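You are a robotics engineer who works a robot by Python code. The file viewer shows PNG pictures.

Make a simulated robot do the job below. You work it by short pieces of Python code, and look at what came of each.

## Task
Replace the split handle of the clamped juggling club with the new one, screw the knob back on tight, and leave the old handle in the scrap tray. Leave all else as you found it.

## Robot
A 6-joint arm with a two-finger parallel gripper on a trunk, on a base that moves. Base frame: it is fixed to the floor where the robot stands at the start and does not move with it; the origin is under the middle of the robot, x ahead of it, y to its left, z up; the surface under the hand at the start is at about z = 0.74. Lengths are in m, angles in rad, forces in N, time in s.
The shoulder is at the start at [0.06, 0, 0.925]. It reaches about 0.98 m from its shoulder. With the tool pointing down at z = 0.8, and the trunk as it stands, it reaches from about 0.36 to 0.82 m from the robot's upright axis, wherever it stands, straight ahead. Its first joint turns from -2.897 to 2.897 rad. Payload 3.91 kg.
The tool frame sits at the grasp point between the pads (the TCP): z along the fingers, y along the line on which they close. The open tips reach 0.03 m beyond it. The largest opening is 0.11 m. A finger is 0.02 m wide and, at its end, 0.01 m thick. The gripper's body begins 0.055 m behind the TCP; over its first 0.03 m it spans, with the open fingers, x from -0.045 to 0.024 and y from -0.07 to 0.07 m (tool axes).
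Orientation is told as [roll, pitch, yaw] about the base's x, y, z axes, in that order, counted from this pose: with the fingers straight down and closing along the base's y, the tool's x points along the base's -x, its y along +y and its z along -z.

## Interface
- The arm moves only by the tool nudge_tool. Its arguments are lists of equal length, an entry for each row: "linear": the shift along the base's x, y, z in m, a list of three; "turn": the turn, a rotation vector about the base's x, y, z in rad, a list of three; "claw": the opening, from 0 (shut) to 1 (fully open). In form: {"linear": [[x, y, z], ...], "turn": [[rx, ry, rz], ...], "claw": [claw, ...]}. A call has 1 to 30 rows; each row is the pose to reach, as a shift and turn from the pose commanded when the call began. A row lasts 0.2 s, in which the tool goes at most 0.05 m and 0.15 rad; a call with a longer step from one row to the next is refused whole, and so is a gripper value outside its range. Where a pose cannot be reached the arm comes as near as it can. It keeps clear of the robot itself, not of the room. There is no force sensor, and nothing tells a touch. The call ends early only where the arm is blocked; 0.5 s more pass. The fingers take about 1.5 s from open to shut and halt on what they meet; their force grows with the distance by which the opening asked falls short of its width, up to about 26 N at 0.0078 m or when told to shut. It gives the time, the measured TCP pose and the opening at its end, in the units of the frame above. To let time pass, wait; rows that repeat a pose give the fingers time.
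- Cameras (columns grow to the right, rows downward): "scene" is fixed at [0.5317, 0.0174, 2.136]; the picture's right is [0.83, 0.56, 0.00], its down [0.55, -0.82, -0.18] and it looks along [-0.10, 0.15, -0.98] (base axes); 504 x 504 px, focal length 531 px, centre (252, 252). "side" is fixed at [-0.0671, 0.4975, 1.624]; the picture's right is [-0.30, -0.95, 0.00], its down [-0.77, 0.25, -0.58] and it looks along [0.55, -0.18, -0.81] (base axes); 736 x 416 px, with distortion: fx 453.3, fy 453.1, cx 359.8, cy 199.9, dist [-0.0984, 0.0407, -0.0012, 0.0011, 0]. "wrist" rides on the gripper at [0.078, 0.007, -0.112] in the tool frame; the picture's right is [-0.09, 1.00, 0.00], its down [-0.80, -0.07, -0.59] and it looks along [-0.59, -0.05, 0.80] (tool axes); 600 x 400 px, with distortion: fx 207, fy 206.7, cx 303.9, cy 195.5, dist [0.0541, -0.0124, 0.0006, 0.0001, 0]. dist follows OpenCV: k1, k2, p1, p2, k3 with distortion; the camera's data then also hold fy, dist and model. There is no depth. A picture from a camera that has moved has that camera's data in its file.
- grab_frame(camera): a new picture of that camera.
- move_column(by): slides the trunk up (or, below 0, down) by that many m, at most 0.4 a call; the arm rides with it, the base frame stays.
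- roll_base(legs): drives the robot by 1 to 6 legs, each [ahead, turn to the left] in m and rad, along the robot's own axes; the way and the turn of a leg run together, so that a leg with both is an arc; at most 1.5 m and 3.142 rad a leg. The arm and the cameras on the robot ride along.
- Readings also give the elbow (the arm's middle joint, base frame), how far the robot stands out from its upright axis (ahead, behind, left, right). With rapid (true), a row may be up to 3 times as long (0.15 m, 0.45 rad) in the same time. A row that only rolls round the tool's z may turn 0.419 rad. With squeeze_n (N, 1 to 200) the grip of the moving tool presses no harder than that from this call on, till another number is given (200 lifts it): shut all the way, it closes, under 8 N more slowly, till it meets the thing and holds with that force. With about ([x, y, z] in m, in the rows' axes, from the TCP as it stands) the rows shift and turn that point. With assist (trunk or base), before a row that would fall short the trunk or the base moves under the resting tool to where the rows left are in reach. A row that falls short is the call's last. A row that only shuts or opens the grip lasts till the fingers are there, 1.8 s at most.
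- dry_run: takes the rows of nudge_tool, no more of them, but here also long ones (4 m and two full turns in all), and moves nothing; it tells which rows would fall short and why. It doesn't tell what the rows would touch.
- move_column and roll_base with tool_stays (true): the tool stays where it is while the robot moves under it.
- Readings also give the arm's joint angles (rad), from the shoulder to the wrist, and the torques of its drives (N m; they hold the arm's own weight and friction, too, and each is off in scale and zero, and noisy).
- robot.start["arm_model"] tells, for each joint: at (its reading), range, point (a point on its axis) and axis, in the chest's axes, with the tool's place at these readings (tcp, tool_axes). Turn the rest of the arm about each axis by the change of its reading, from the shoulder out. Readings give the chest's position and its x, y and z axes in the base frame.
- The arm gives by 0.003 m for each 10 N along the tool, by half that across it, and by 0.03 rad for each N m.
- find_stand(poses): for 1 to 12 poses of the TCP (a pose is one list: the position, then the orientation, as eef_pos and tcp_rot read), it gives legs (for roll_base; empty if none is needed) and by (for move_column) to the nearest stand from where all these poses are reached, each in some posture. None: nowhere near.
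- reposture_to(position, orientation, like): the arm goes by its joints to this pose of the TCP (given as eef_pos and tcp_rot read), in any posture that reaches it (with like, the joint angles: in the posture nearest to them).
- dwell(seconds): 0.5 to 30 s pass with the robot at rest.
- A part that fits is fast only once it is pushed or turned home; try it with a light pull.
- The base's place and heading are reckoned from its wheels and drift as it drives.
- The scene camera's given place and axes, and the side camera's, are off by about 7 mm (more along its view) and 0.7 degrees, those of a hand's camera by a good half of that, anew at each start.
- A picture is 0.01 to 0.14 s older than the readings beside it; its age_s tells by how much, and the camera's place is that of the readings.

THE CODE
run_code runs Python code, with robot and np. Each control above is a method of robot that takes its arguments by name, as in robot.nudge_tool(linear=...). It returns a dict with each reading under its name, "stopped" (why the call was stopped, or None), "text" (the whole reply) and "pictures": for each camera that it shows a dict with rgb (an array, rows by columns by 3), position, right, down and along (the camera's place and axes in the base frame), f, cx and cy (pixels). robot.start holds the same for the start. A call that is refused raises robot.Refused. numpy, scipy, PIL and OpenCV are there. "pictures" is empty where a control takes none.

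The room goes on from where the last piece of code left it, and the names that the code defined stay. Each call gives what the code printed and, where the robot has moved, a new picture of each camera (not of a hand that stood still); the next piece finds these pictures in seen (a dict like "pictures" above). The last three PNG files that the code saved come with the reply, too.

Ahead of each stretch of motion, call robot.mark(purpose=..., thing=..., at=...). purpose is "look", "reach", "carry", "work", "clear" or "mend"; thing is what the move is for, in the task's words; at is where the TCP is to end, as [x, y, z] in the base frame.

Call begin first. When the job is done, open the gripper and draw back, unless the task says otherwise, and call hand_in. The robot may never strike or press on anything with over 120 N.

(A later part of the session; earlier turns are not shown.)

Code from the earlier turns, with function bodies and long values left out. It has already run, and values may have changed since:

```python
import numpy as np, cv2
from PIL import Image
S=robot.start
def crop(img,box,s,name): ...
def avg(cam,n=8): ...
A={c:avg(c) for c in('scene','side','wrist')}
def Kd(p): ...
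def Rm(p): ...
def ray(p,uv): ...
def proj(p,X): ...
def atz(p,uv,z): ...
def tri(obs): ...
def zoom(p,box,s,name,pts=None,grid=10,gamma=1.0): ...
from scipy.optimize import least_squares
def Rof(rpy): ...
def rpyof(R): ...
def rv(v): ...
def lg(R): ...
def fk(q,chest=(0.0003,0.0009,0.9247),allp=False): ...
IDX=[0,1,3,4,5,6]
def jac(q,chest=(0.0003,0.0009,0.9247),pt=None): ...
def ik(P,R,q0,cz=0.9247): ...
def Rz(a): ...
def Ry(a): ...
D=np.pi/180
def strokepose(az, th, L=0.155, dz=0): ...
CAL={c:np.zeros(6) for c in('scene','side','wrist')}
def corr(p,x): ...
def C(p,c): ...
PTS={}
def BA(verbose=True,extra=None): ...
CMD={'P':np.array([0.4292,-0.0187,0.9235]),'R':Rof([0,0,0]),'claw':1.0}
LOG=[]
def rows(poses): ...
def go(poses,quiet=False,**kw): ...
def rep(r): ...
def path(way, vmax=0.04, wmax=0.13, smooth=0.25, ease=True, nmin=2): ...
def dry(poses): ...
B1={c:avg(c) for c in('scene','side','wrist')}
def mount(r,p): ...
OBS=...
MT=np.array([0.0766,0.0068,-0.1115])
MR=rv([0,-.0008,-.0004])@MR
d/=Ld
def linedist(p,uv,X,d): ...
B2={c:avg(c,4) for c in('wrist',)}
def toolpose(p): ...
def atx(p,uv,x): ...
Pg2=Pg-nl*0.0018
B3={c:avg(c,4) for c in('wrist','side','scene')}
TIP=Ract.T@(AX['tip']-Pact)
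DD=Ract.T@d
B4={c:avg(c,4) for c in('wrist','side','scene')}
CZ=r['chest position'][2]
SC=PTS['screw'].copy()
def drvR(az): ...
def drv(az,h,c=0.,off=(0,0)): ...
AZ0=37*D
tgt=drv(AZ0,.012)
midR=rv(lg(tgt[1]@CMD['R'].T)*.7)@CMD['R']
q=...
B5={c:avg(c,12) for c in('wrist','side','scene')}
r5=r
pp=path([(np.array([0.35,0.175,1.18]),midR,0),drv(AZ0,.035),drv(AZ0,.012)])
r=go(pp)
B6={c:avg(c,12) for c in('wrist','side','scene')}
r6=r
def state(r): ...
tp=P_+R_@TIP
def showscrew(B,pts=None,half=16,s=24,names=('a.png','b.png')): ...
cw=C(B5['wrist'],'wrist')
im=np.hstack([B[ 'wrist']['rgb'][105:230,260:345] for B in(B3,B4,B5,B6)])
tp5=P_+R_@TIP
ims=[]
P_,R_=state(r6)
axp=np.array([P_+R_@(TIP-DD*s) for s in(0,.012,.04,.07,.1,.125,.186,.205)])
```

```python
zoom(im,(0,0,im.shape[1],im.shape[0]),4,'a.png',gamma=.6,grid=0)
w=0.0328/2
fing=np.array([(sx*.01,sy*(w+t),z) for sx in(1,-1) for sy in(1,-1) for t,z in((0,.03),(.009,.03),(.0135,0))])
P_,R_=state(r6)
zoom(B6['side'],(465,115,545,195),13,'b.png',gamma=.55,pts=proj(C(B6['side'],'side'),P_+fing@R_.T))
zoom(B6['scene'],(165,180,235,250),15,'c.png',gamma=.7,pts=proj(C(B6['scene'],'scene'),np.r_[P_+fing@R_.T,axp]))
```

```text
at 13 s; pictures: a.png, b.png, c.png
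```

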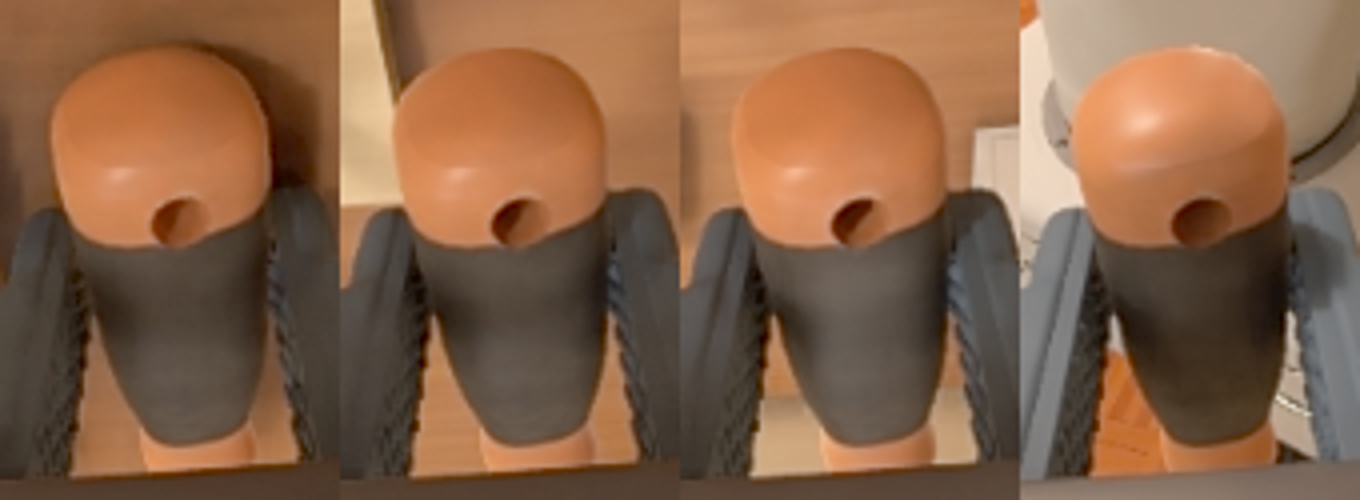

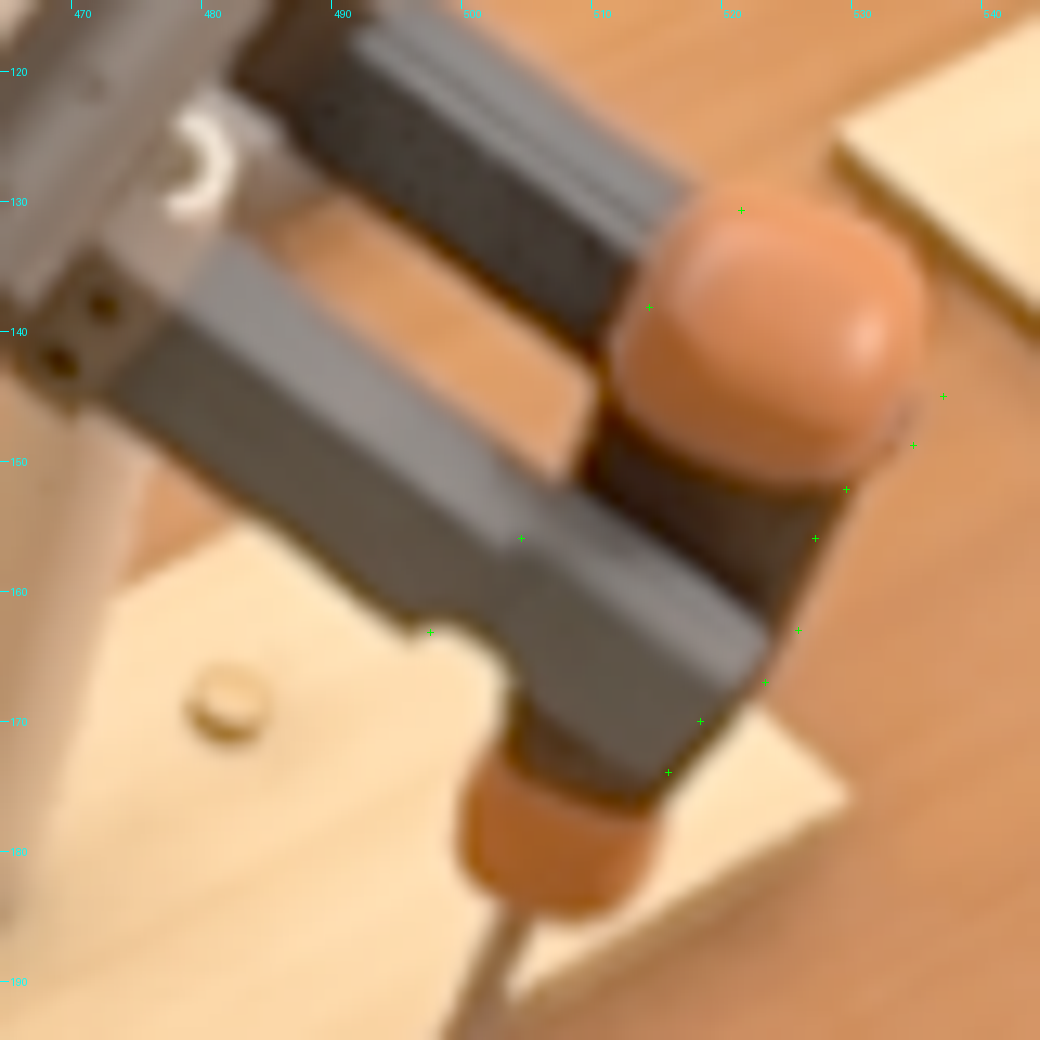

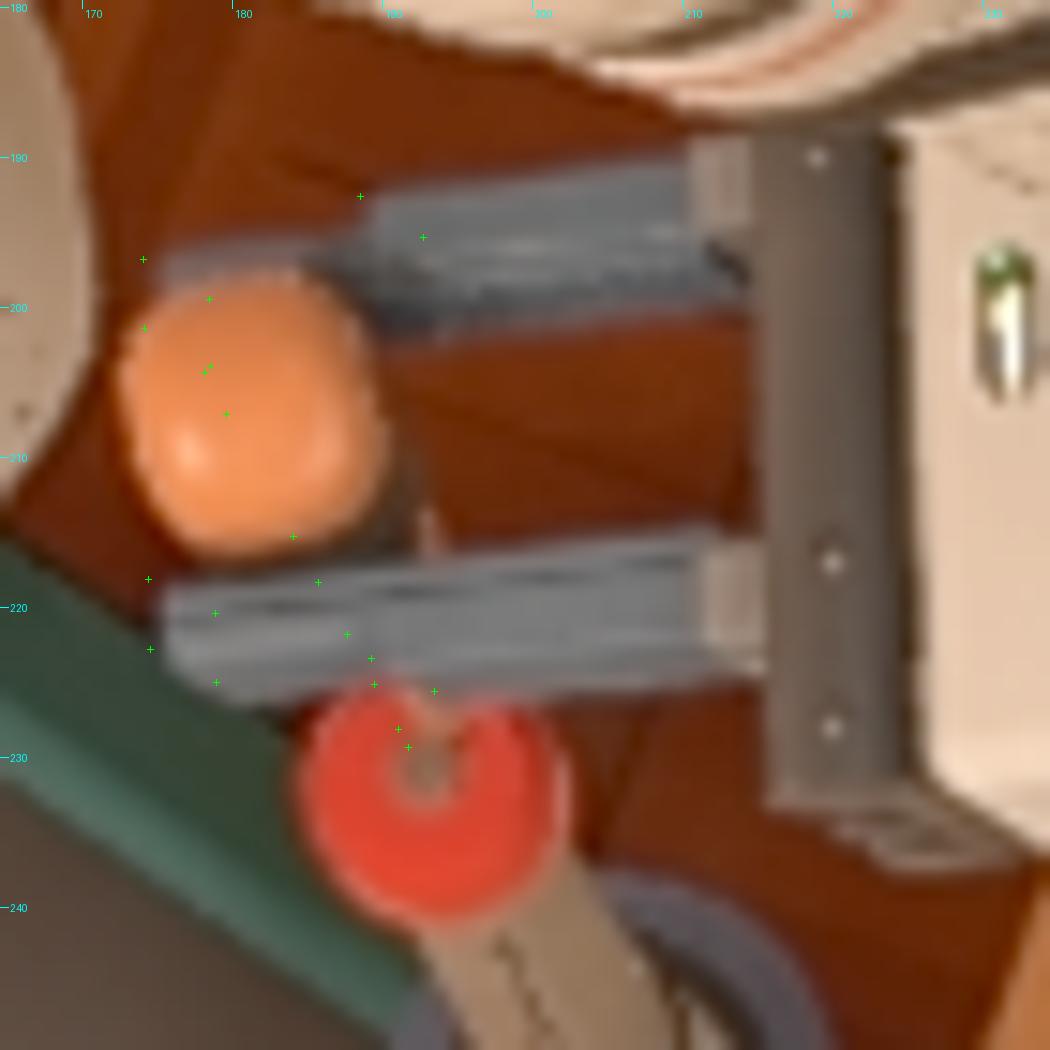

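```python
allp=np.array(list(PTS.values()))
cw=C(B4['wrist'],'wrist');zoom(cw,(0,10,300,190),4.5,'a.png',pts=proj(cw,allp),gamma=.9)
cw=C(B2['wrist'],'wrist');zoom(cw,(210,0,360,170),7,'b.png',pts=proj(cw,allp),gamma=.8)
zoom(B6['wrist'],(140,210,470,340),4,'c.png',gamma=.8)
```

```text
at 13 s; pictures: a.png, b.png, c.png
```

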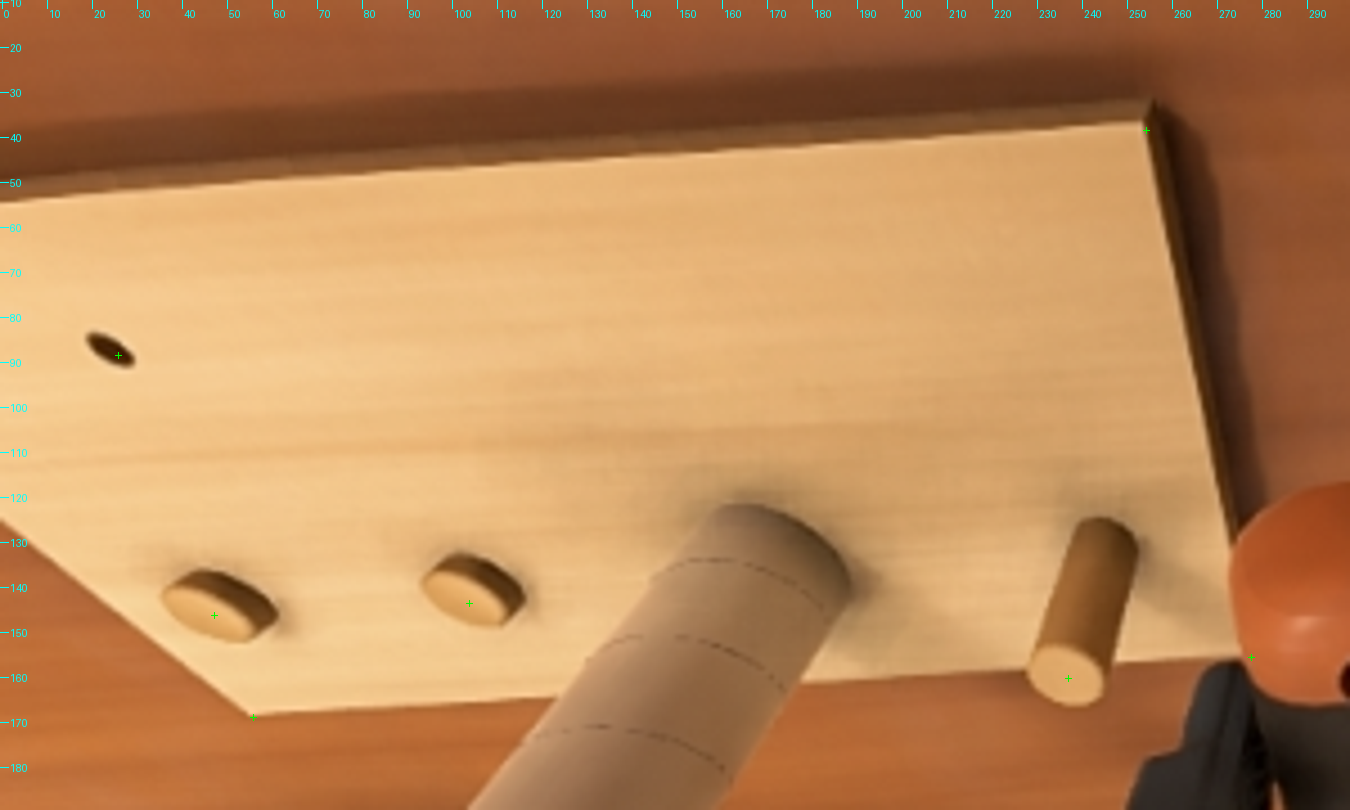

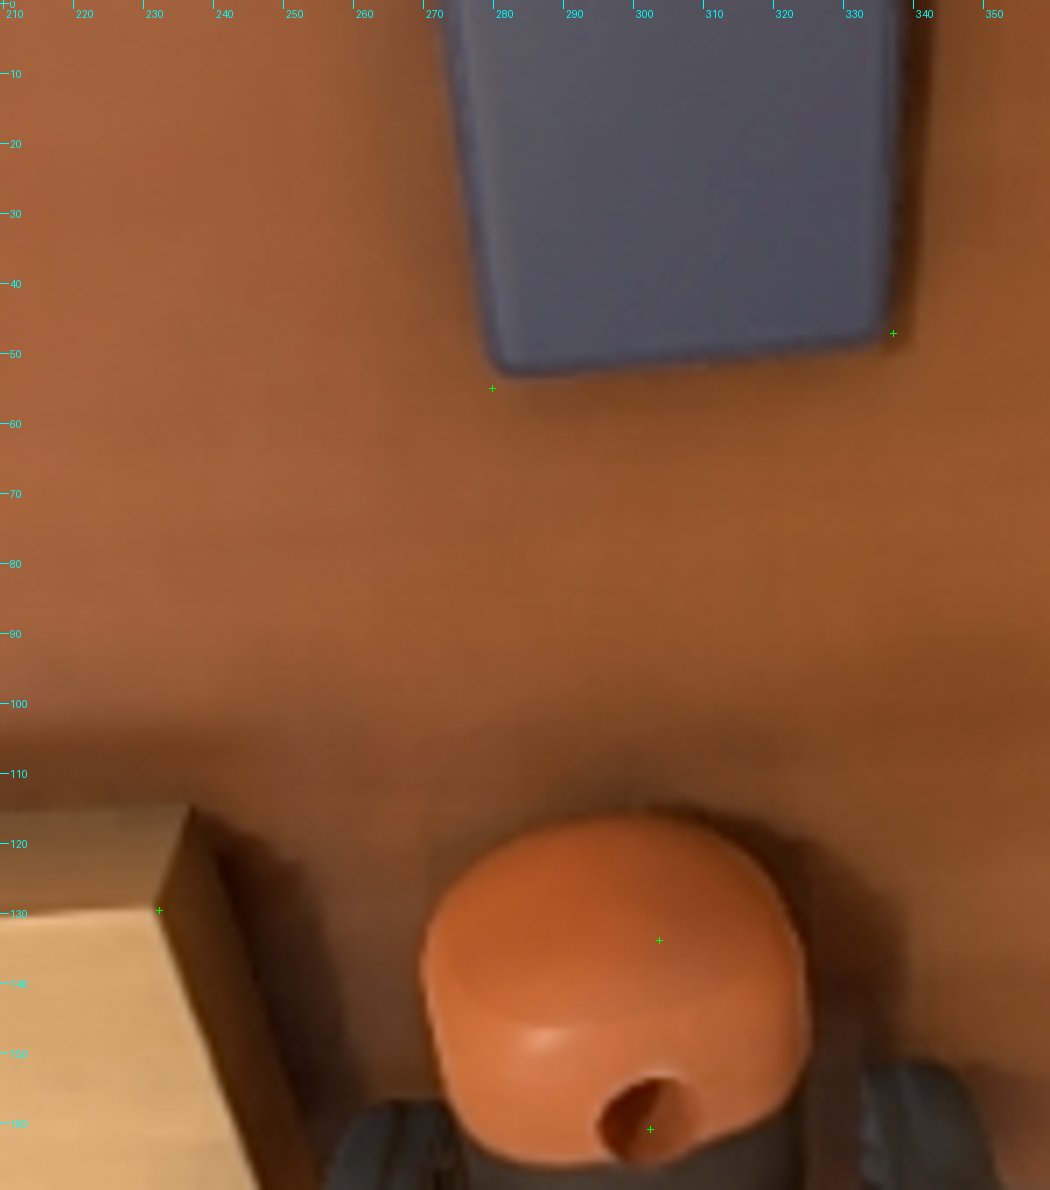

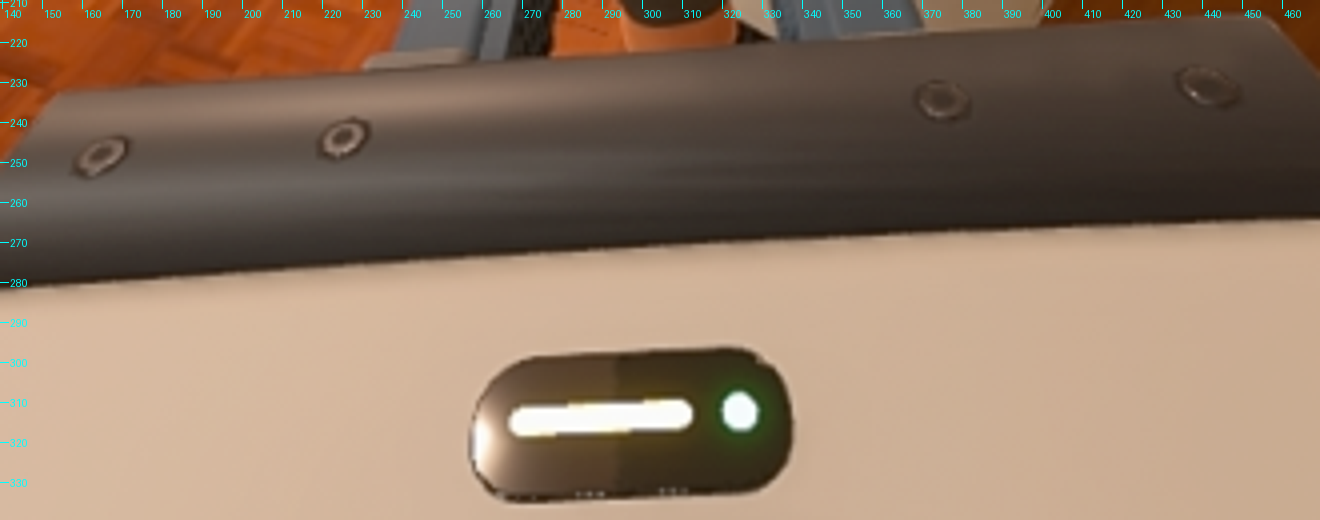

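```python
STOP={}
def addstop(k,r,B):
    ps=[state(r),(np.array(r['eef_pos']),Rof(r['tcp_rot'])),toolpose(B['wrist'])]
    wt=np.array([.4,.35,.25]);R1=ps[0][1]
    P=sum(w*p[0] for w,p in zip(wt,ps));R=rv(sum(w*lg(p[1]@R1.T) for w,p in zip(wt,ps)))@R1
    STOP[k]=(P,R);return np.array([p[0]-P for p in ps])*1000,np.array([lg(p[1]@R.T) for p in ps])*1000
for k,(rr,B) in enumerate(((S,A),(LOG[0][1],B1),(LOG[1][1],B2),(LOG[2][1],B3),(LOG[3][1],B4),(r5,B5),(r6,B6))):
    a,b=addstop(k,rr,B);print(k,a.round(1).tolist(),b.round(1).tolist())
O2=[] # cam, stop, point, uv, sigma ; points starting with T are fixed to the tool
for f,k,uv,s in OBS:
    c,st={'scene0':('scene',0),'side0':('side',0),'w0':('wrist',0),'w1':('wrist',1)}[f]
    O2.append((c,st,k,uv,s))
def ob(c,st,s=.5,**kw):
    for k,uv in kw.items(): O2.append((c,st,k,uv,s))
ob('side',0,peg4=(499.2,158.0),D=(498.3,146.8))
ob('wrist',2,A=(231.5,129.0),Af=(237,114.3),peg3=(41.8,233.3));ob('wrist',2,1.,dhole=(302.3,159.6),clampA=(279.8,53.3),clampB=(336,48.3))
ob('wrist',1,.7,Af=(255.6,47.8))
ob('wrist',4,A=(253.5,36.3),hole=(24.0,87.2),peg3=(102.3,142.7),peg4=(45.3,145.3),peg1=(236.3,159.4),D=(54.9,168.3))
ob('wrist',5,C=(103,7.8),D=(149.8,86.3),B=(284.6,77),hole=(151.2,25.6),peg4=(152.6,66.2),peg3=(185.3,64.3),peg1=(263.8,66.9),newtop=(190,109.5))
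ob('side',3,Ttip=(382.0,177.2),Tdark=(384.3,180.3));ob('scene',3,Ttip=(322.6,294.1),Tdark=(317.8,292.5))
ob('side',4,Ttip=(379.1,145.0),Tdark=(382.2,148.1));ob('scene',4,Ttip=(335.3,293.9),Tdark=(329.8,292.1))
ob('side',5,Ttip=(382.9,57.3),Tdark=(387,60.8));ob('scene',5,Ttip=(353.3,280.9),Tdark=(346.2,278.6))
ob('side',6,Ttip=(490.2,217.2),Tdark=(491.5,213.3))
ob('scene',6,.3,Ts1=(220,228),Ts2=(220,217),Ts4=(219,190));ob('wrist',6,.5,Ts1=(164.8,248.7),Ts2=(225.4,243.8),Ts3=(375,234.4),Ts4=(441.4,231.0))
ob('wrist',0,.7,Tf1=(228.4,160.6),Tf2=(235.7,181.8),Tf3=(379.7,147.7),Tf4=(376.4,171.3))
ob('wrist',1,.7,Tg1=(264.3,157.6),Tg2=(269.2,179.5),Tg3=(341.6,151.2),Tg4=(340.3,174))
ob('side',0,.8,Tf2=(537.0,150.8))
ob('scene',6,.6,Th1=(175.3,218.8));ob('side',6,.8,Th3=(524,163.5))
X2={k:v.copy() for k,v in PTS.items()}
X2.update(Af=PTS['A']-[0,0,.016],Ttip=TIP.copy(),Tdark=TIP-DD*.012)
for i,y in enumerate((-.04,-.02,.02,.04)): X2['Ts%d'%(i+1)]=np.array([.022,y,-.06])
WID={'f':.11,'g':.0553,'h':.0328}
pm0=dict(A['wrist']);pm0['position']=MT;pm0['right'],pm0['down'],pm0['along']=MR
FP=np.array([.0095,.029,0.])
POSE={}
def wcam(P,R,x=None):
    m=corr(pm0,CAL['wrist'] if x is None else x);q=dict(m);q['position']=P+R@m['position'];q['right'],q['down'],q['along']=Rm(m)@R.T;return q
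def BA2(verbose=True,extra=None,show=None):
    global FP
    isf=lambda k:k[0]=='T' and k[1] in WID and k[2:].isdigit()
    names=sorted({o[2] for o in O2 if not isf(o[2])});sts=sorted(STOP)
    x0=np.r_[CAL['scene'],CAL['side'],CAL['wrist'],FP,np.zeros(6*len(sts)),np.concatenate([X2[n] for n in names])]
    n0=21+6*len(sts)
    groups={}
    for o in O2: groups.setdefault((o[0],o[1]),[]).append(o)
    def un(x):
        ps={k:(STOP[k][0]+x[21+6*i:24+6*i],rv(x[24+6*i:27+6*i])@STOP[k][1]) for i,k in enumerate(sts)}
        pts=dict(zip(names,x[n0:].reshape(-1,3)))
        for t,w in WID.items():
            for j,(sx,sy) in enumerate(((1,-1),(-1,-1),(1,1),(-1,1))): pts['T%s%d'%(t,j+1)]=np.array([sx*x[18],sy*(w/2+x[20]),x[19]])
        return ps,pts
    def res(x,dbg=False):
        ps,pts=un(x);r=[];fx={'scene':corr(A['scene'],x[:6]),'side':corr(A['side'],x[6:12])}
        for (c,st),oo in groups.items():
            P,R=ps[st];cam=wcam(P,R,x[12:18]) if c=='wrist' else fx[c]
            X=np.array([P+R@pts[o[2]] if o[2][0]=='T' else pts[o[2]] for o in oo])
            e=proj(cam,X)-np.array([o[3] for o in oo]);r+=list((e/np.array([o[4] for o in oo])[:,None]).ravel())
            if dbg:
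                for o,ee in zip(oo,e):
                    if np.abs(ee).max()>1.6*o[4]: print('  res',c,st,o[2],ee.round(1))
        r+=list(x[:6]/np.array([.005,.005,.009,.008,.008,.008]))+list(x[6:12]/np.array([.005,.005,.009,.008,.008,.008]))+list(x[12:18]/np.array([.003,.003,.005,.005,.005,.005]))
        r+=[(x[18]-.01)/.0007,(x[19]-.0295)/.0012,x[20]/.0004]
        r+=list(x[21:n0]/np.tile([.0005]*3+[.0012]*3,len(sts)))
        zb=np.mean([pts[k][2] for k in'ABCD'])
        r+=[(pts[k][2]-zb)/.0003 for k in('A','B','C','D','hole')]+list((pts['A']-pts['Af'])[:2]/.0002)
        r+=[(pts['cardBL'][2]-pts['cardBR'][2])/.001,(pts['cardTL'][2]-pts['cardTR'][2])/.002]
        s=np.array([pts['Ts%d'%i] for i in(1,2,3,4)])
        r+=list((s[:,[0,2]]-s[:,[0,2]].mean(0)).ravel()/.0001)+[(s[0,1]+s[3,1])/.0001,(s[1,1]+s[2,1])/.0001]
        P,R=ps[3];r+=list((P+R@pts['Ttip']-pts['tip'])/.0008)+list((P+R@pts['Tdark']-pts['dark'])/.0008)
        if extra: r+=extra(pts,ps)
        return np.array(r)
    s=least_squares(res,x0,x_scale=0.001,loss='soft_l1',f_scale=2)
    x=s.x;ps,pts=un(x);CAL.update(scene=x[:6],side=x[6:12],wrist=x[12:18]);FP=x[18:21];X2.update(pts);POSE.update(ps)
    if verbose:
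        res(x,True);sd=np.sqrt(np.diag(np.linalg.inv(s.jac.T@s.jac)))
        print('cost',s.cost,len(s.fun)-len(x));print(CAL,FP);print('wrist sd',sd[12:18])
        print((x[21:n0].reshape(-1,6)*1000).round(1))
        for n,e in zip(names,sd[n0:].reshape(-1,3)):
            if show is None or n in show: print(n,pts[n],(e*1000).round(1))
BA2()
P_,R_=POSE[6];print('tip-screw',P_+R_@X2['Ttip']-X2['screw'])
```

```text
0 [[0.3, 0.5, 0.5], [-0.4, -0.1, -0.5], [0.1, -0.7, -0.1]] [[-0.4, -0.5, -0.5], [0.6, 0.3, 0.4], [-0.3, 0.4, 0.2]]
1 [[0.2, 0.4, 0.4], [0.0, -0.7, -0.3], [-0.3, 0.3, -0.2]] [[-0.1, 0.7, -1.7], [-0.6, -0.6, 0.8], [0.9, -0.2, 1.5]]
2 [[0.3, 0.3, 0.8], [0.6, -0.0, 0.5], [-1.3, -0.5, -1.9]] [[0.4, -0.5, 0.1], [-0.6, 0.1, -0.8], [0.2, 0.6, 1.0]]
3 [[0.4, 0.6, 0.2], [-0.1, -0.2, 0.2], [-0.5, -0.7, -0.5]] [[0.4, 0.3, -0.5], [-1.2, -0.3, -1.1], [1.0, -0.1, 2.4]]
4 [[0.8, 0.4, 0.4], [-0.2, -0.4, 0.1], [-1.1, 0.0, -0.8]] [[0.9, -1.1, -1.3], [-1.4, -0.0, 0.4], [0.5, 1.8, 1.5]]
5 [[0.1, 0.5, -0.3], [0.3, 0.1, 1.1], [-0.5, -0.9, -1.1]] [[0.2, 0.6, -0.6], [-1.0, -1.1, -0.7], [1.0, 0.6, 2.0]]
6 [[-0.2, 0.3, -0.8], [0.5, -0.2, 0.5], [-0.3, -0.1, 0.7]] [[-0.3, 0.1, -0.4], [-0.7, -0.6, 1.2], [1.6, 0.7, -0.9]]
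  res scene 6 Ts4 [-0.2 -8.8]
  res scene 6 Th1 [0.3 1.9]
cost 90.2254244610708 172
{'scene': array([-0.0007, -0.0104,  0.0057,  0.004 ,  0.0145,  0.0077]), 'side': array([ 0.0016, -0.0003, -0.0136, -0.0019,  0.0015, -0.0026]), 'wrist': array([-0.001 ,  0.0006,  0.0006,  0.0024, -0.0078, -0.0009])} [0.0096 0.0287 0.0004]
wrist sd [0.0002 0.0006 0.0008 0.0022 0.0017 0.0015]
[[-0.1  0.   0.3 -0.1 -0.3  0.6]
 [ 0.1  0.2  0.4 -0.1 -0.3 -0.4]
 [-0.4  0.1 -0.2 -0.  -0.   0.3]
 [ 0.2 -0.2 -0.3 -0.1  0.3 -0.2]
 [ 0.2  0.4 -0.1  0.2 -0.1  0. ]
 [-0.2 -0.   0.1 -0.4  0.4 -0.3]
 [ 0.4 -0.5 -0.2  0.2 -0.1 -0.6]]
A [0.3984 0.1404 0.756 ] [0.6 0.4 1. ]
Af [0.3984 0.1404 0.7396] [0.6 0.4 1.3]
B [0.5094 0.1694 0.7559] [0.9 0.6 1.1]
C [ 0.4671 -0.121   0.7559] [0.9 0.9 1.1]
D [ 0.5789 -0.0919  0.7558] [1.1 0.9 1.1]
Tdark [-0.1459  0.0018  0.0568] [0.9 0.7 1. ]
Ts1 [ 0.0251 -0.0437 -0.0662] [1.  0.8 1. ]
Ts2 [ 0.0251 -0.024  -0.0662] [1.  0.5 1. ]
Ts3 [ 0.0251  0.024  -0.0662] [1.  0.5 1. ]
Ts4 [ 0.0251  0.0437 -0.0662] [1.  0.8 1. ]
Ttip [-0.1587  0.0014  0.0605] [0.9 0.7 1. ]
cardBL [0.2284 0.7196 0.7419] [1.9 2.2 2.6]
cardBR [0.3923 0.3306 0.7417] [1.2 1.3 2.5]
cardF [0.5701 0.4061 0.7412] [1.7 1.8 2.2]
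cardTL [0.3687 0.7773 1.0038] [2.1 2.5 3. ]
cardTR [0.527  0.3863 1.0034] [4.9 4.  3.5]
clampA [0.3611 0.1632 0.7424] [1.2 0.6 3.9]
clampB [0.3535 0.1894 0.7445] [1.  0.8 3.4]
dark [0.5727 0.2275 0.7456] [1.  0.7 1.1]
dhole [0.4017 0.1815 0.7707] [0.7 0.5 1.2]
hole [ 0.4763 -0.0567  0.7558] [0.8 0.8 1.1]
newtop [0.5022 0.0552 0.9485] [1.1 0.9 1.7]
peg1 [0.4832 0.1316 0.8058] [0.8 0.4 1. ]
peg3 [ 0.521  -0.0131  0.764 ] [0.9 0.7 1.1]
peg4 [ 0.5362 -0.0712  0.7633] [1.  0.9 1.2]
screw [0.2599 0.1519 0.9757] [1.  1.  1.9]
tip [0.5851 0.2307 0.7446] [1.  0.7 1.1]
tip-screw [0.005  0.0026 0.0099]
at 13 s; pictures: none, as the robot has not moved
```

```python
O2=[(c,st,'Ts3' if(c,k)==('scene','Ts4') else k,uv,s) for c,st,k,uv,s in O2 if k!='Th1']
BA2(show=('Ttip','Tdark','screw','newtop','A','Af'))
TIP=X2['Ttip'].copy();SC=X2['screw'].copy()
DD=POSE[3][1].T@d;print(DD)
def arc(a0,a1,h0,h1,step=0.14,off=(0,0),c=0.):
    n=int(np.ceil(abs(a1-a0)/step+1.8));v=np.ones(n)
    if n>=4: v[0]=v[-1]=.35;v[1]=v[-2]=.75
    f=np.cumsum(v)/v.sum()
    return [drv(a0+(a1-a0)*x,h0+(h1-h0)*x,c,off) for x in f]
AZ1=AZ0-95*D
pp=arc(AZ0,AZ1,.010,.007)
q=np.array(r['joint angles'])
for P,R,c in arc(AZ0,AZ1,0,-.004)+arc(AZ1,AZ0+95*D,-.004,.01):
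    q,e,m=ik(P,R,q,CZ)
    if m<.15: print(P,q.round(2),round(m,2))
dry(pp)
```

```text
cost 24.924061826641687 170
{'scene': array([-0.002 , -0.005 ,  0.0081,  0.0003,  0.0139,  0.0079]), 'side': array([ 0.0017, -0.0006, -0.0123, -0.0018,  0.0009, -0.0031]), 'wrist': array([-0.0006,  0.0006, -0.0001,  0.0027, -0.0064, -0.0008])} [0.0096 0.0287 0.0006]
wrist sd [0.0002 0.0006 0.0007 0.0022 0.0017 0.0015]
[[-0.2 -0.   0.3 -0.1 -0.1  0.5]
 [ 0.3  0.   0.3 -0.1 -0.2 -0.4]
 [-0.3 -0.1 -0.2 -0.   0.   0.4]
 [ 0.1 -0.1 -0.1 -0.   0.1 -0.1]
 [ 0.2  0.3 -0.1  0.3 -0.1  0.2]
 [-0.1 -0.1 -0.1 -0.   0.4 -0.4]
 [ 0.1  0.  -0.1  0.2 -0.1 -0.1]]
A [0.398  0.1403 0.7567] [0.6 0.4 1. ]
Af [0.398  0.1403 0.7402] [0.6 0.4 1.3]
Tdark [-0.1454  0.0011  0.0568] [0.9 0.7 1. ]
Ttip [-0.1582  0.0007  0.0605] [0.9 0.7 1. ]
newtop [0.5022 0.0545 0.9481] [1.1 0.9 1.7]
screw [0.2604 0.151  0.9749] [1.  1.  1.9]
[-0.96   -0.0028  0.2801]
[0.2684 0.1398 1.1401] [0.03 0.36 0.   2.44 0.79 1.52 0.25] 0.13
[0.2672 0.139  1.1398] [0.07 0.34 0.   2.49 0.85 1.49 0.24] 0.08
[0.2666 0.1387 1.1397] [0.09 0.33 0.   2.51 0.87 1.48 0.24] 0.06
[0.2672 0.139  1.1399] [0.07 0.34 0.   2.49 0.85 1.49 0.24] 0.08
[0.2684 0.1398 1.1403] [0.03 0.36 0.   2.44 0.79 1.53 0.25] 0.13
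[0.2538 0.1632 1.1531] [-1.32  0.32  0.    2.43 -0.79  1.55 -0.29] 0.13
[0.2526 0.1624 1.1535] [-1.36  0.3   0.    2.48 -0.85  1.52 -0.29] 0.09
[0.2521 0.162  1.1537] [-1.38  0.29  0.    2.5  -0.88  1.51 -0.28] 0.06
every row is in reach
at 13 s; pictures: scene, wrist, side
```

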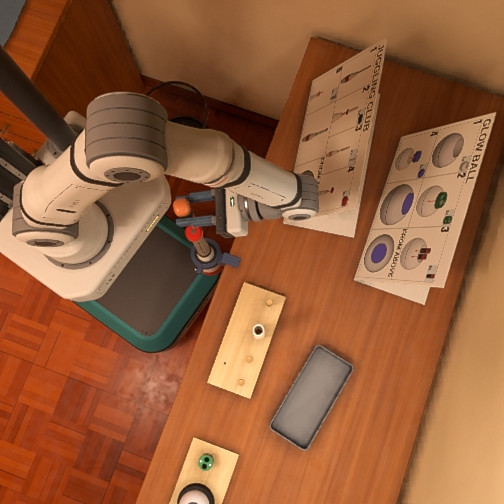

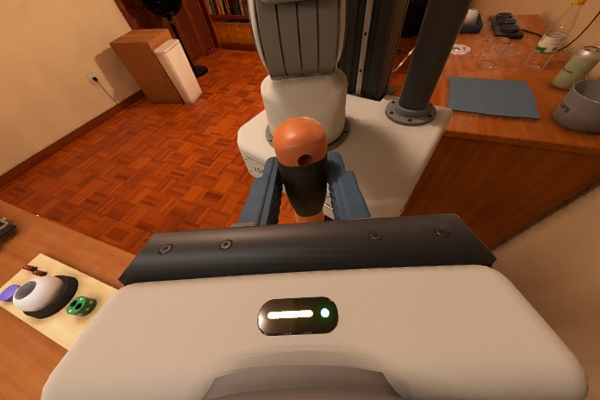

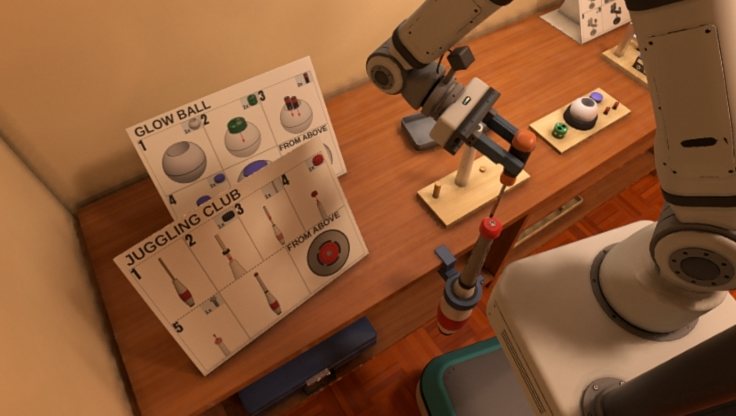

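```python
def stretch(a):
    a=a.astype(float);return ((a-a.min())/(a.max()-a.min())*255).astype(np.uint8)
tiles=[]
for B in(A,B5,B6):
    t=B['side']['rgb'][216:229,485:498,1];tiles.append(np.vstack([cv2.resize(stretch(t),None,fx=30,fy=30,interpolation=cv2.INTER_NEAREST),cv2.resize(stretch(t),None,fx=30,fy=30,interpolation=cv2.INTER_LANCZOS4)]))
Image.fromarray(np.hstack(tiles)).save('a.png')
print(B5['side']['rgb'][218:227,487:497,1]);print(B5['scene']['rgb'][227:236,189:198,1])
zoom(B5['wrist'],(400,0,600,170),6,'b.png',gamma=.7)
zoom(B4['wrist'],(520,50,600,170),8,'c.png',gamma=.6)
```

```text
[[ 73  70  69  67  69  70  68  69  75  81]
 [ 61  60  61  64  69  70  66  63  65  71]
 [ 59  60  65  75  89  96  80  70  62  61]
 [ 57  62  74  79  65  79  82  85  69  59]
 [ 57  64  79  86  77  76  78  87  80  62]
 [ 54  58  67  82 108 133 102  90  80  62]
 [ 52  52  53  71 117 149 144 121  79  57]
 [ 53  53  55  75 109 132 131 107  74  55]
 [ 53  52  54  61  68  67  65  59  56  52]]
[[42 41 40 39 38 39 39 41 44]
 [40 40 42 49 50 44 39 38 41]
 [38 41 52 63 65 55 47 39 37]
 [38 47 59 66 66 66 55 43 37]
 [40 51 60 64 80 74 54 47 38]
 [38 46 60 67 77 75 46 43 37]
 [38 41 52 66 69 66 49 41 38]
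 [38 39 41 48 51 47 40 38 38]
 [38 38 38 39 39 37 38 38 39]]
at 13 s; pictures: a.png, b.png, c.png
```

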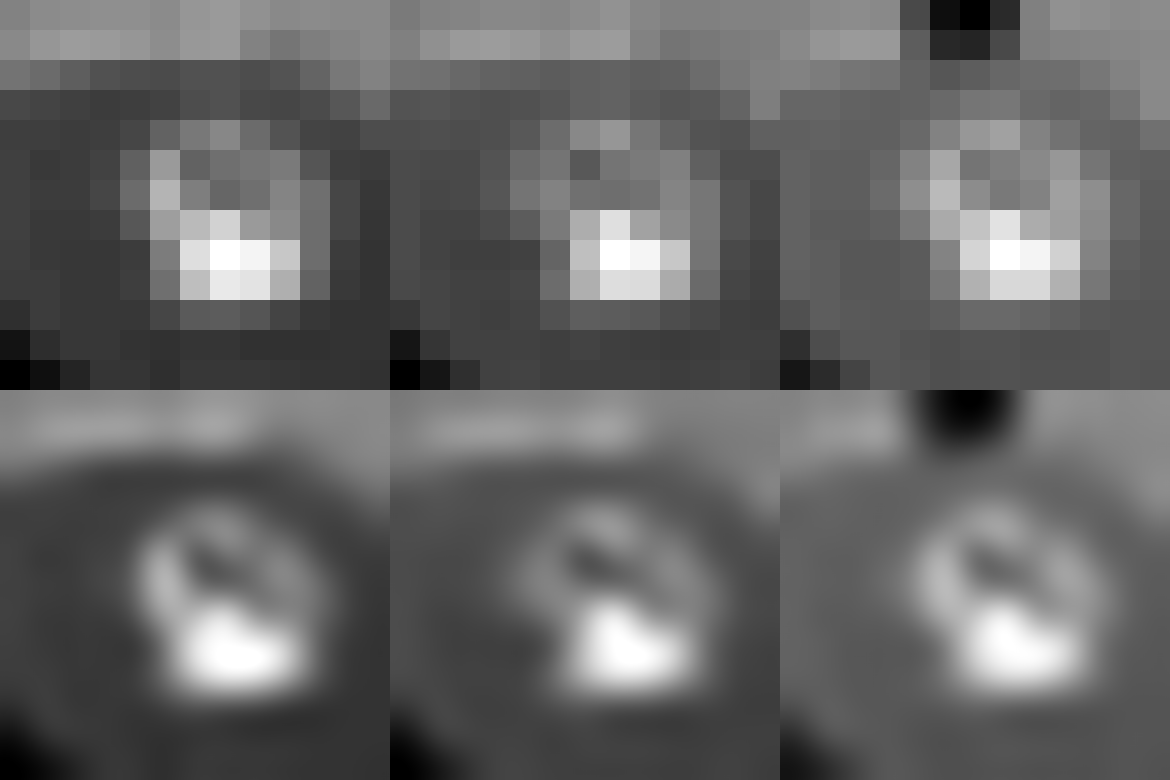

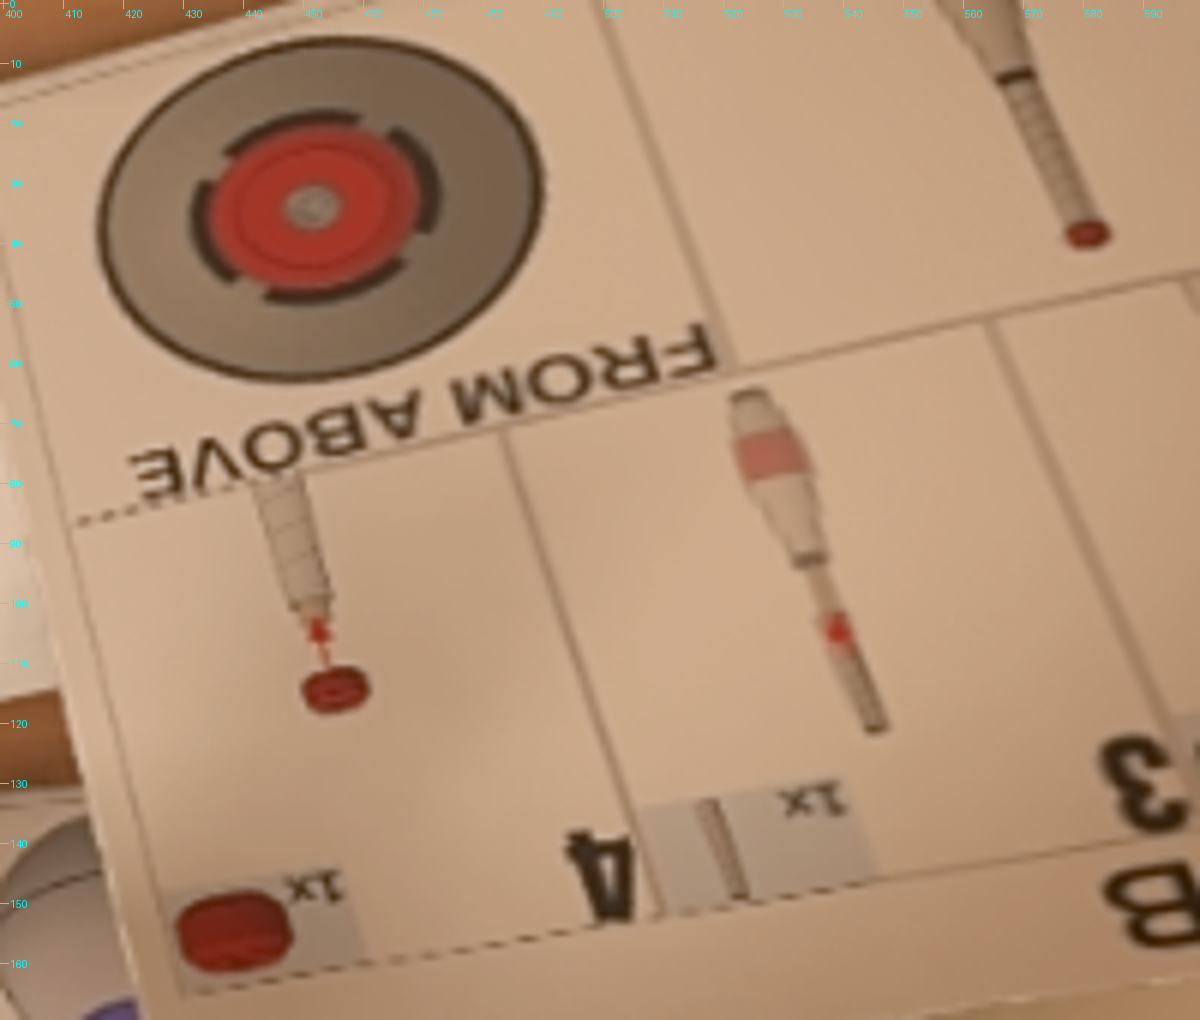

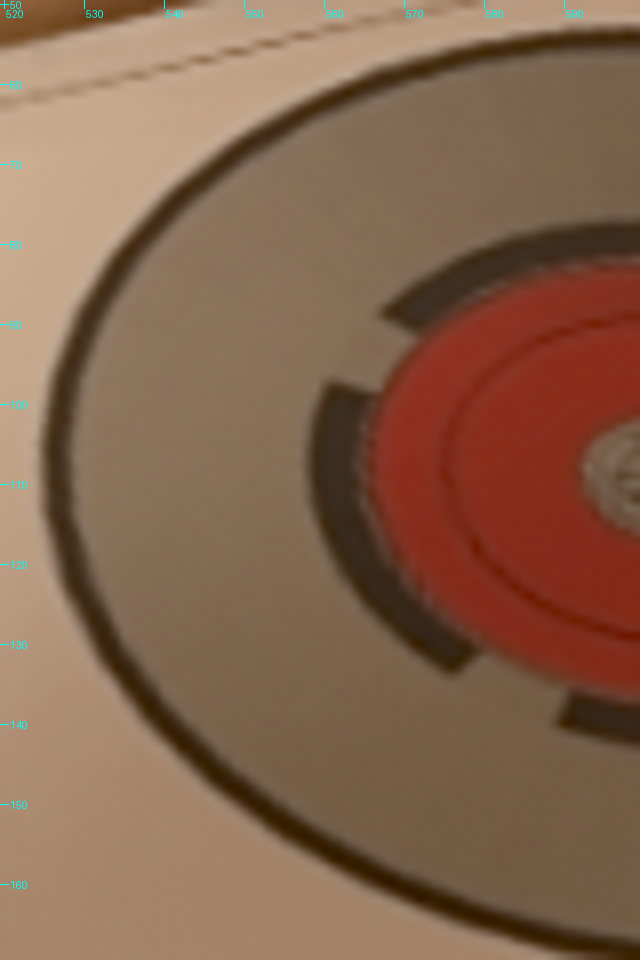

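```python
cs_,cn_=C(A['side'],'side'),C(A['scene'],'scene')
print(SC,tri([(cs_,(491.9,221.8)),(cn_,(192.85,230.65))]))
SC=tri([(cs_,(491.9,221.8)),(cn_,(192.85,230.65))])[0]
a=atz(cs_,(494,223.3),SC[2])-atz(cs_,(491,221),SC[2]);print('recess az',np.degrees(np.arctan2(a[1],a[0])))
AZ1=AZ0-93*D
robot.mark(purpose='carry',thing='screwdriver to the knob screw',at=list(map(float,drv(AZ1,0)[0])))
r=go(arc(AZ0,AZ1,.009,.007))
B7={c:avg(c,12) for c in('wrist','side','scene')};r7=r
addstop(7,r,B7);P_,R_=STOP[7];tp=P_+R_@TIP;print(P_-CMD['P'],lg(R_@CMD['R'].T),tp-SC)
showscrew(B7,[tp,SC,P_+R_@X2['Tdark'],P_+R_@(TIP-DD*.04)])
```

```text
[0.2604 0.151  0.9749] (array([0.2606, 0.151 , 0.977 ]), [2.3232924394397038e-05, 2.3232924394453596e-05])
recess az -154.7474293323758
t 16.4 pos [0.2675, 0.1378, 1.1528] err mm [ 0.3 -1.1 -0.1] rot err [-0.003   0.0011  0.0006] w 0.0328 
  q [0.079, 0.298, 0.0, 2.487, 0.852, 1.515, 0.278] tau [0.35, -13.56, 0.27, -3.76, 0.34, 1.1, -0.16] chest [-0.0, 0.0011, 1.172]
[ 0.0004 -0.0001 -0.    ] [-0.0022  0.001  -0.0008] [ 0.0002 -0.0005  0.007 ]
at 16 s; pictures: scene, wrist, side, a.png, b.png
```

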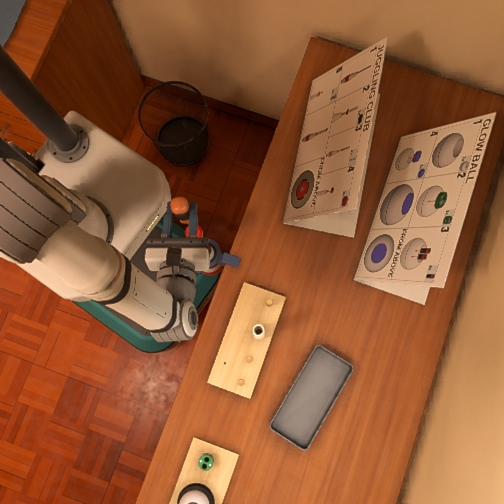

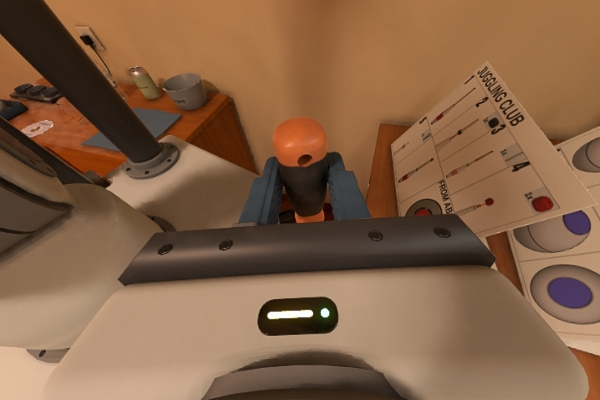

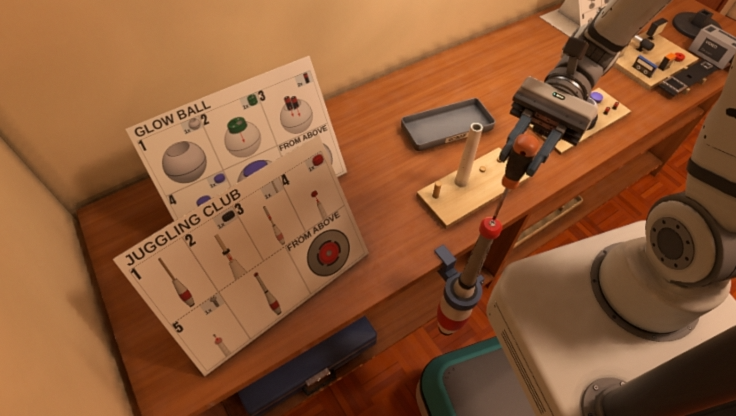

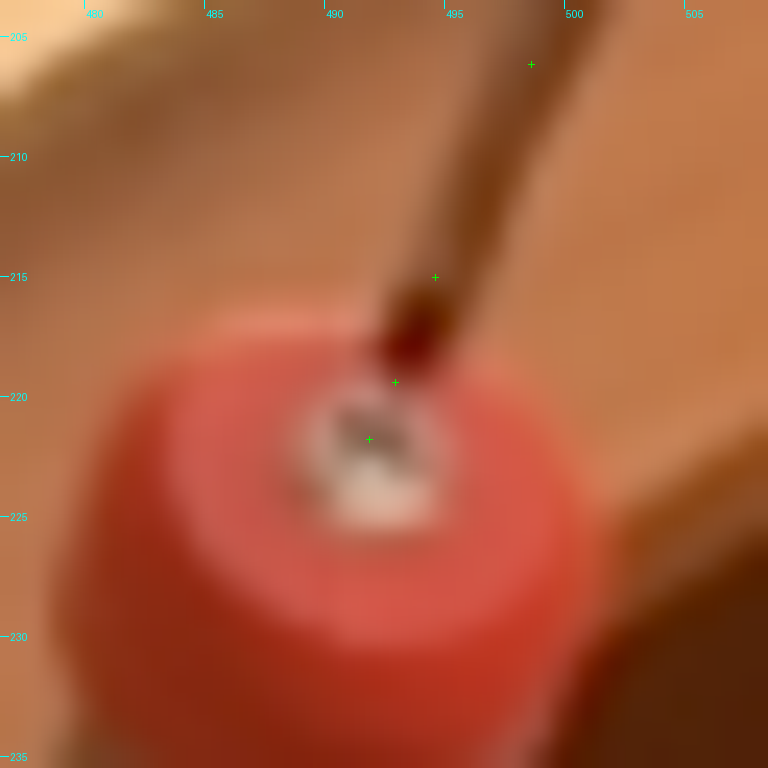

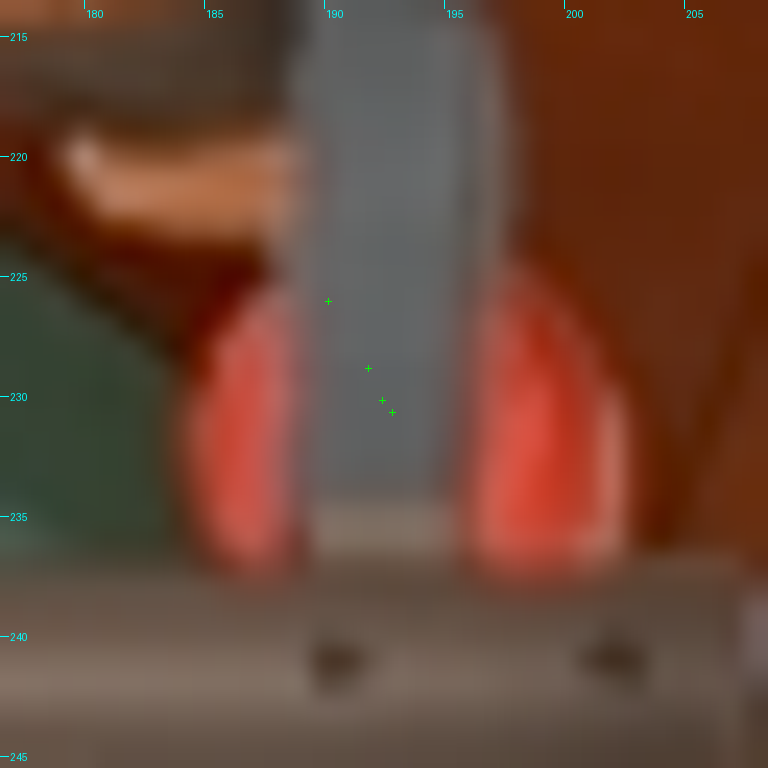

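```python
def force(r,r0):
    q=r['joint angles'];P_,R_=state(r);J=jac(q,r['chest position'],P_+R_@TIP)
    dt=(np.array(r['joint torques'])-r0['joint torques'])[IDX]
    w=1/np.array([.6,1.5,.8,.15,.15,.12])
    F=np.linalg.lstsq(J[:3].T*w[:,None],dt*w,rcond=None)[0]
    return -F,dt
def tipinfo(r):
    P1,R1=state(r);P2,R2=np.array(r['eef_pos']),Rof(r['tcp_rot'])
    print('  tip-SC fk',((P1+R1@TIP-SC)*1000).round(1),'eef',((P2+R2@TIP-SC)*1000).round(1))
robot.mark(purpose='work',thing='knob screw (unscrew)',at=list(map(float,drv(AZ1,-.003)[0])))
r=go([drv(AZ1,.003),drv(AZ1,0),drv(AZ1,-.002)]);tipinfo(r);print(force(r,r7))
B8={c:avg(c,8) for c in('wrist','side')};r8=r
def showside(B,name,pts=None,half=16,s=24):
    cc=C(B['side'],'side');u=proj(cc,SC+[0,0,.005])[0].round().astype(int)
    zoom(cc,(u[0]-half,u[1]-half,u[0]+half,u[1]+half),s,name,gamma=.7,pts=None if pts is None else proj(cc,np.array(pts)),grid=5)
P_,R_=state(r);showside(B8,'a.png',[P_+R_@TIP,SC,P_+R_@X2['Tdark'],P_+R_@(TIP-DD*.04)])
```

```text
t 17.4 pos [0.2673, 0.1385, 1.1427] err mm [ 0.1 -0.4 -1.2] rot err [-0.0028  0.0026 -0.0016] w 0.0328 
  q [0.079, 0.325, 0.0, 2.491, 0.852, 1.496, 0.255] tau [-0.18, -13.15, 0.08, -3.93, 0.4, 1.11, -0.17] chest [-0.0, 0.0012, 1.172]
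  tip-SC fk [-1.2 -0.2 -2.7] eef [-0.4 -0.9 -3.2]
(array([ 0.3191, -0.8629,  0.8411]), array([-0.53,  0.41, -0.17,  0.06,  0.01, -0.01]))
at 17 s; pictures: scene, wrist, side, a.png
```

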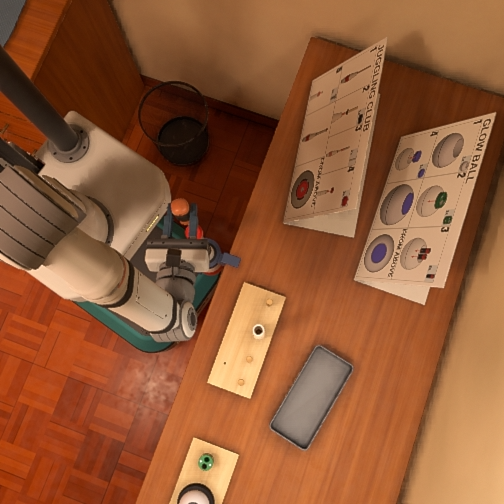

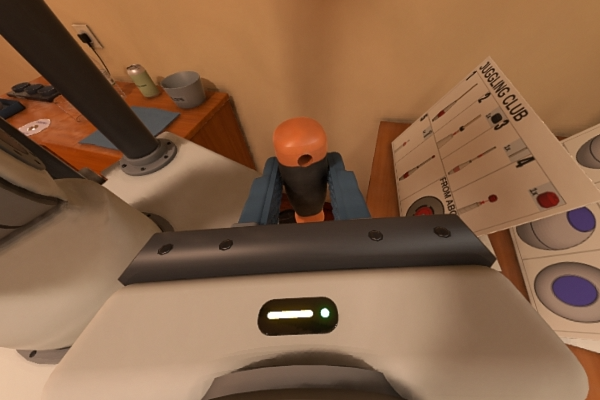

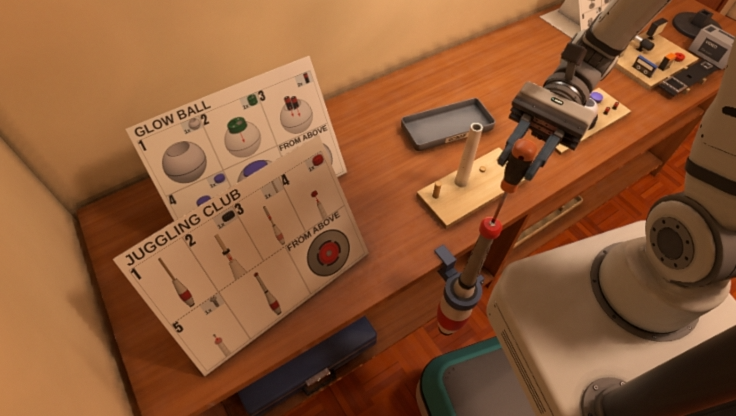

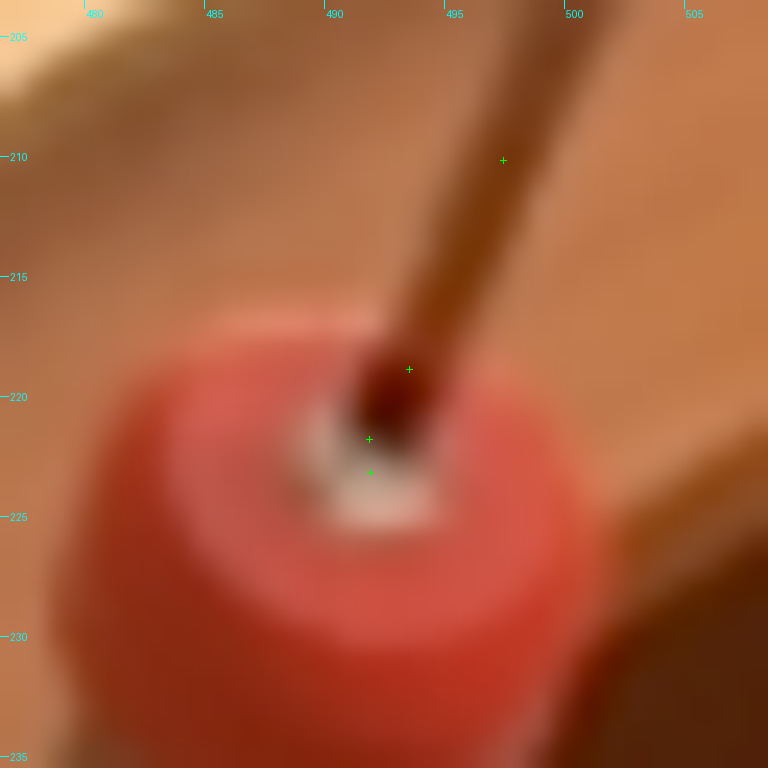

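```python
r=go([drv(AZ1,-.0045)]);tipinfo(r);print(force(r,r8))
B9={c:avg(c,8) for c in('wrist','side')};r9=r
P_,R_=state(r);showside(B9,'a.png',[P_+R_@TIP,SC,P_+R_@X2['Tdark'],P_+R_@(TIP-DD*.04)])
```

```text
t 17.9 pos [0.2673, 0.1381, 1.1422] err mm [ 0.1 -0.8  0.8] rot err [ 0.0005  0.0031 -0.0004] w 0.0328 
  q [0.08, 0.332, 0.0, 2.491, 0.852, 1.496, 0.25] tau [0.57, -11.48, 0.19, -3.65, -0.06, -0.39, -0.2] chest [-0.0003, 0.0008, 1.1722]
  tip-SC fk [-2.1 -0.3 -3.8] eef [-0.5 -0.7 -3.6]
(array([-0.4297,  0.9688,  6.3358]), array([ 0.75,  1.67,  0.28, -0.46, -1.5 , -0.03]))
at 18 s; pictures: scene, wrist, side, a.png
```

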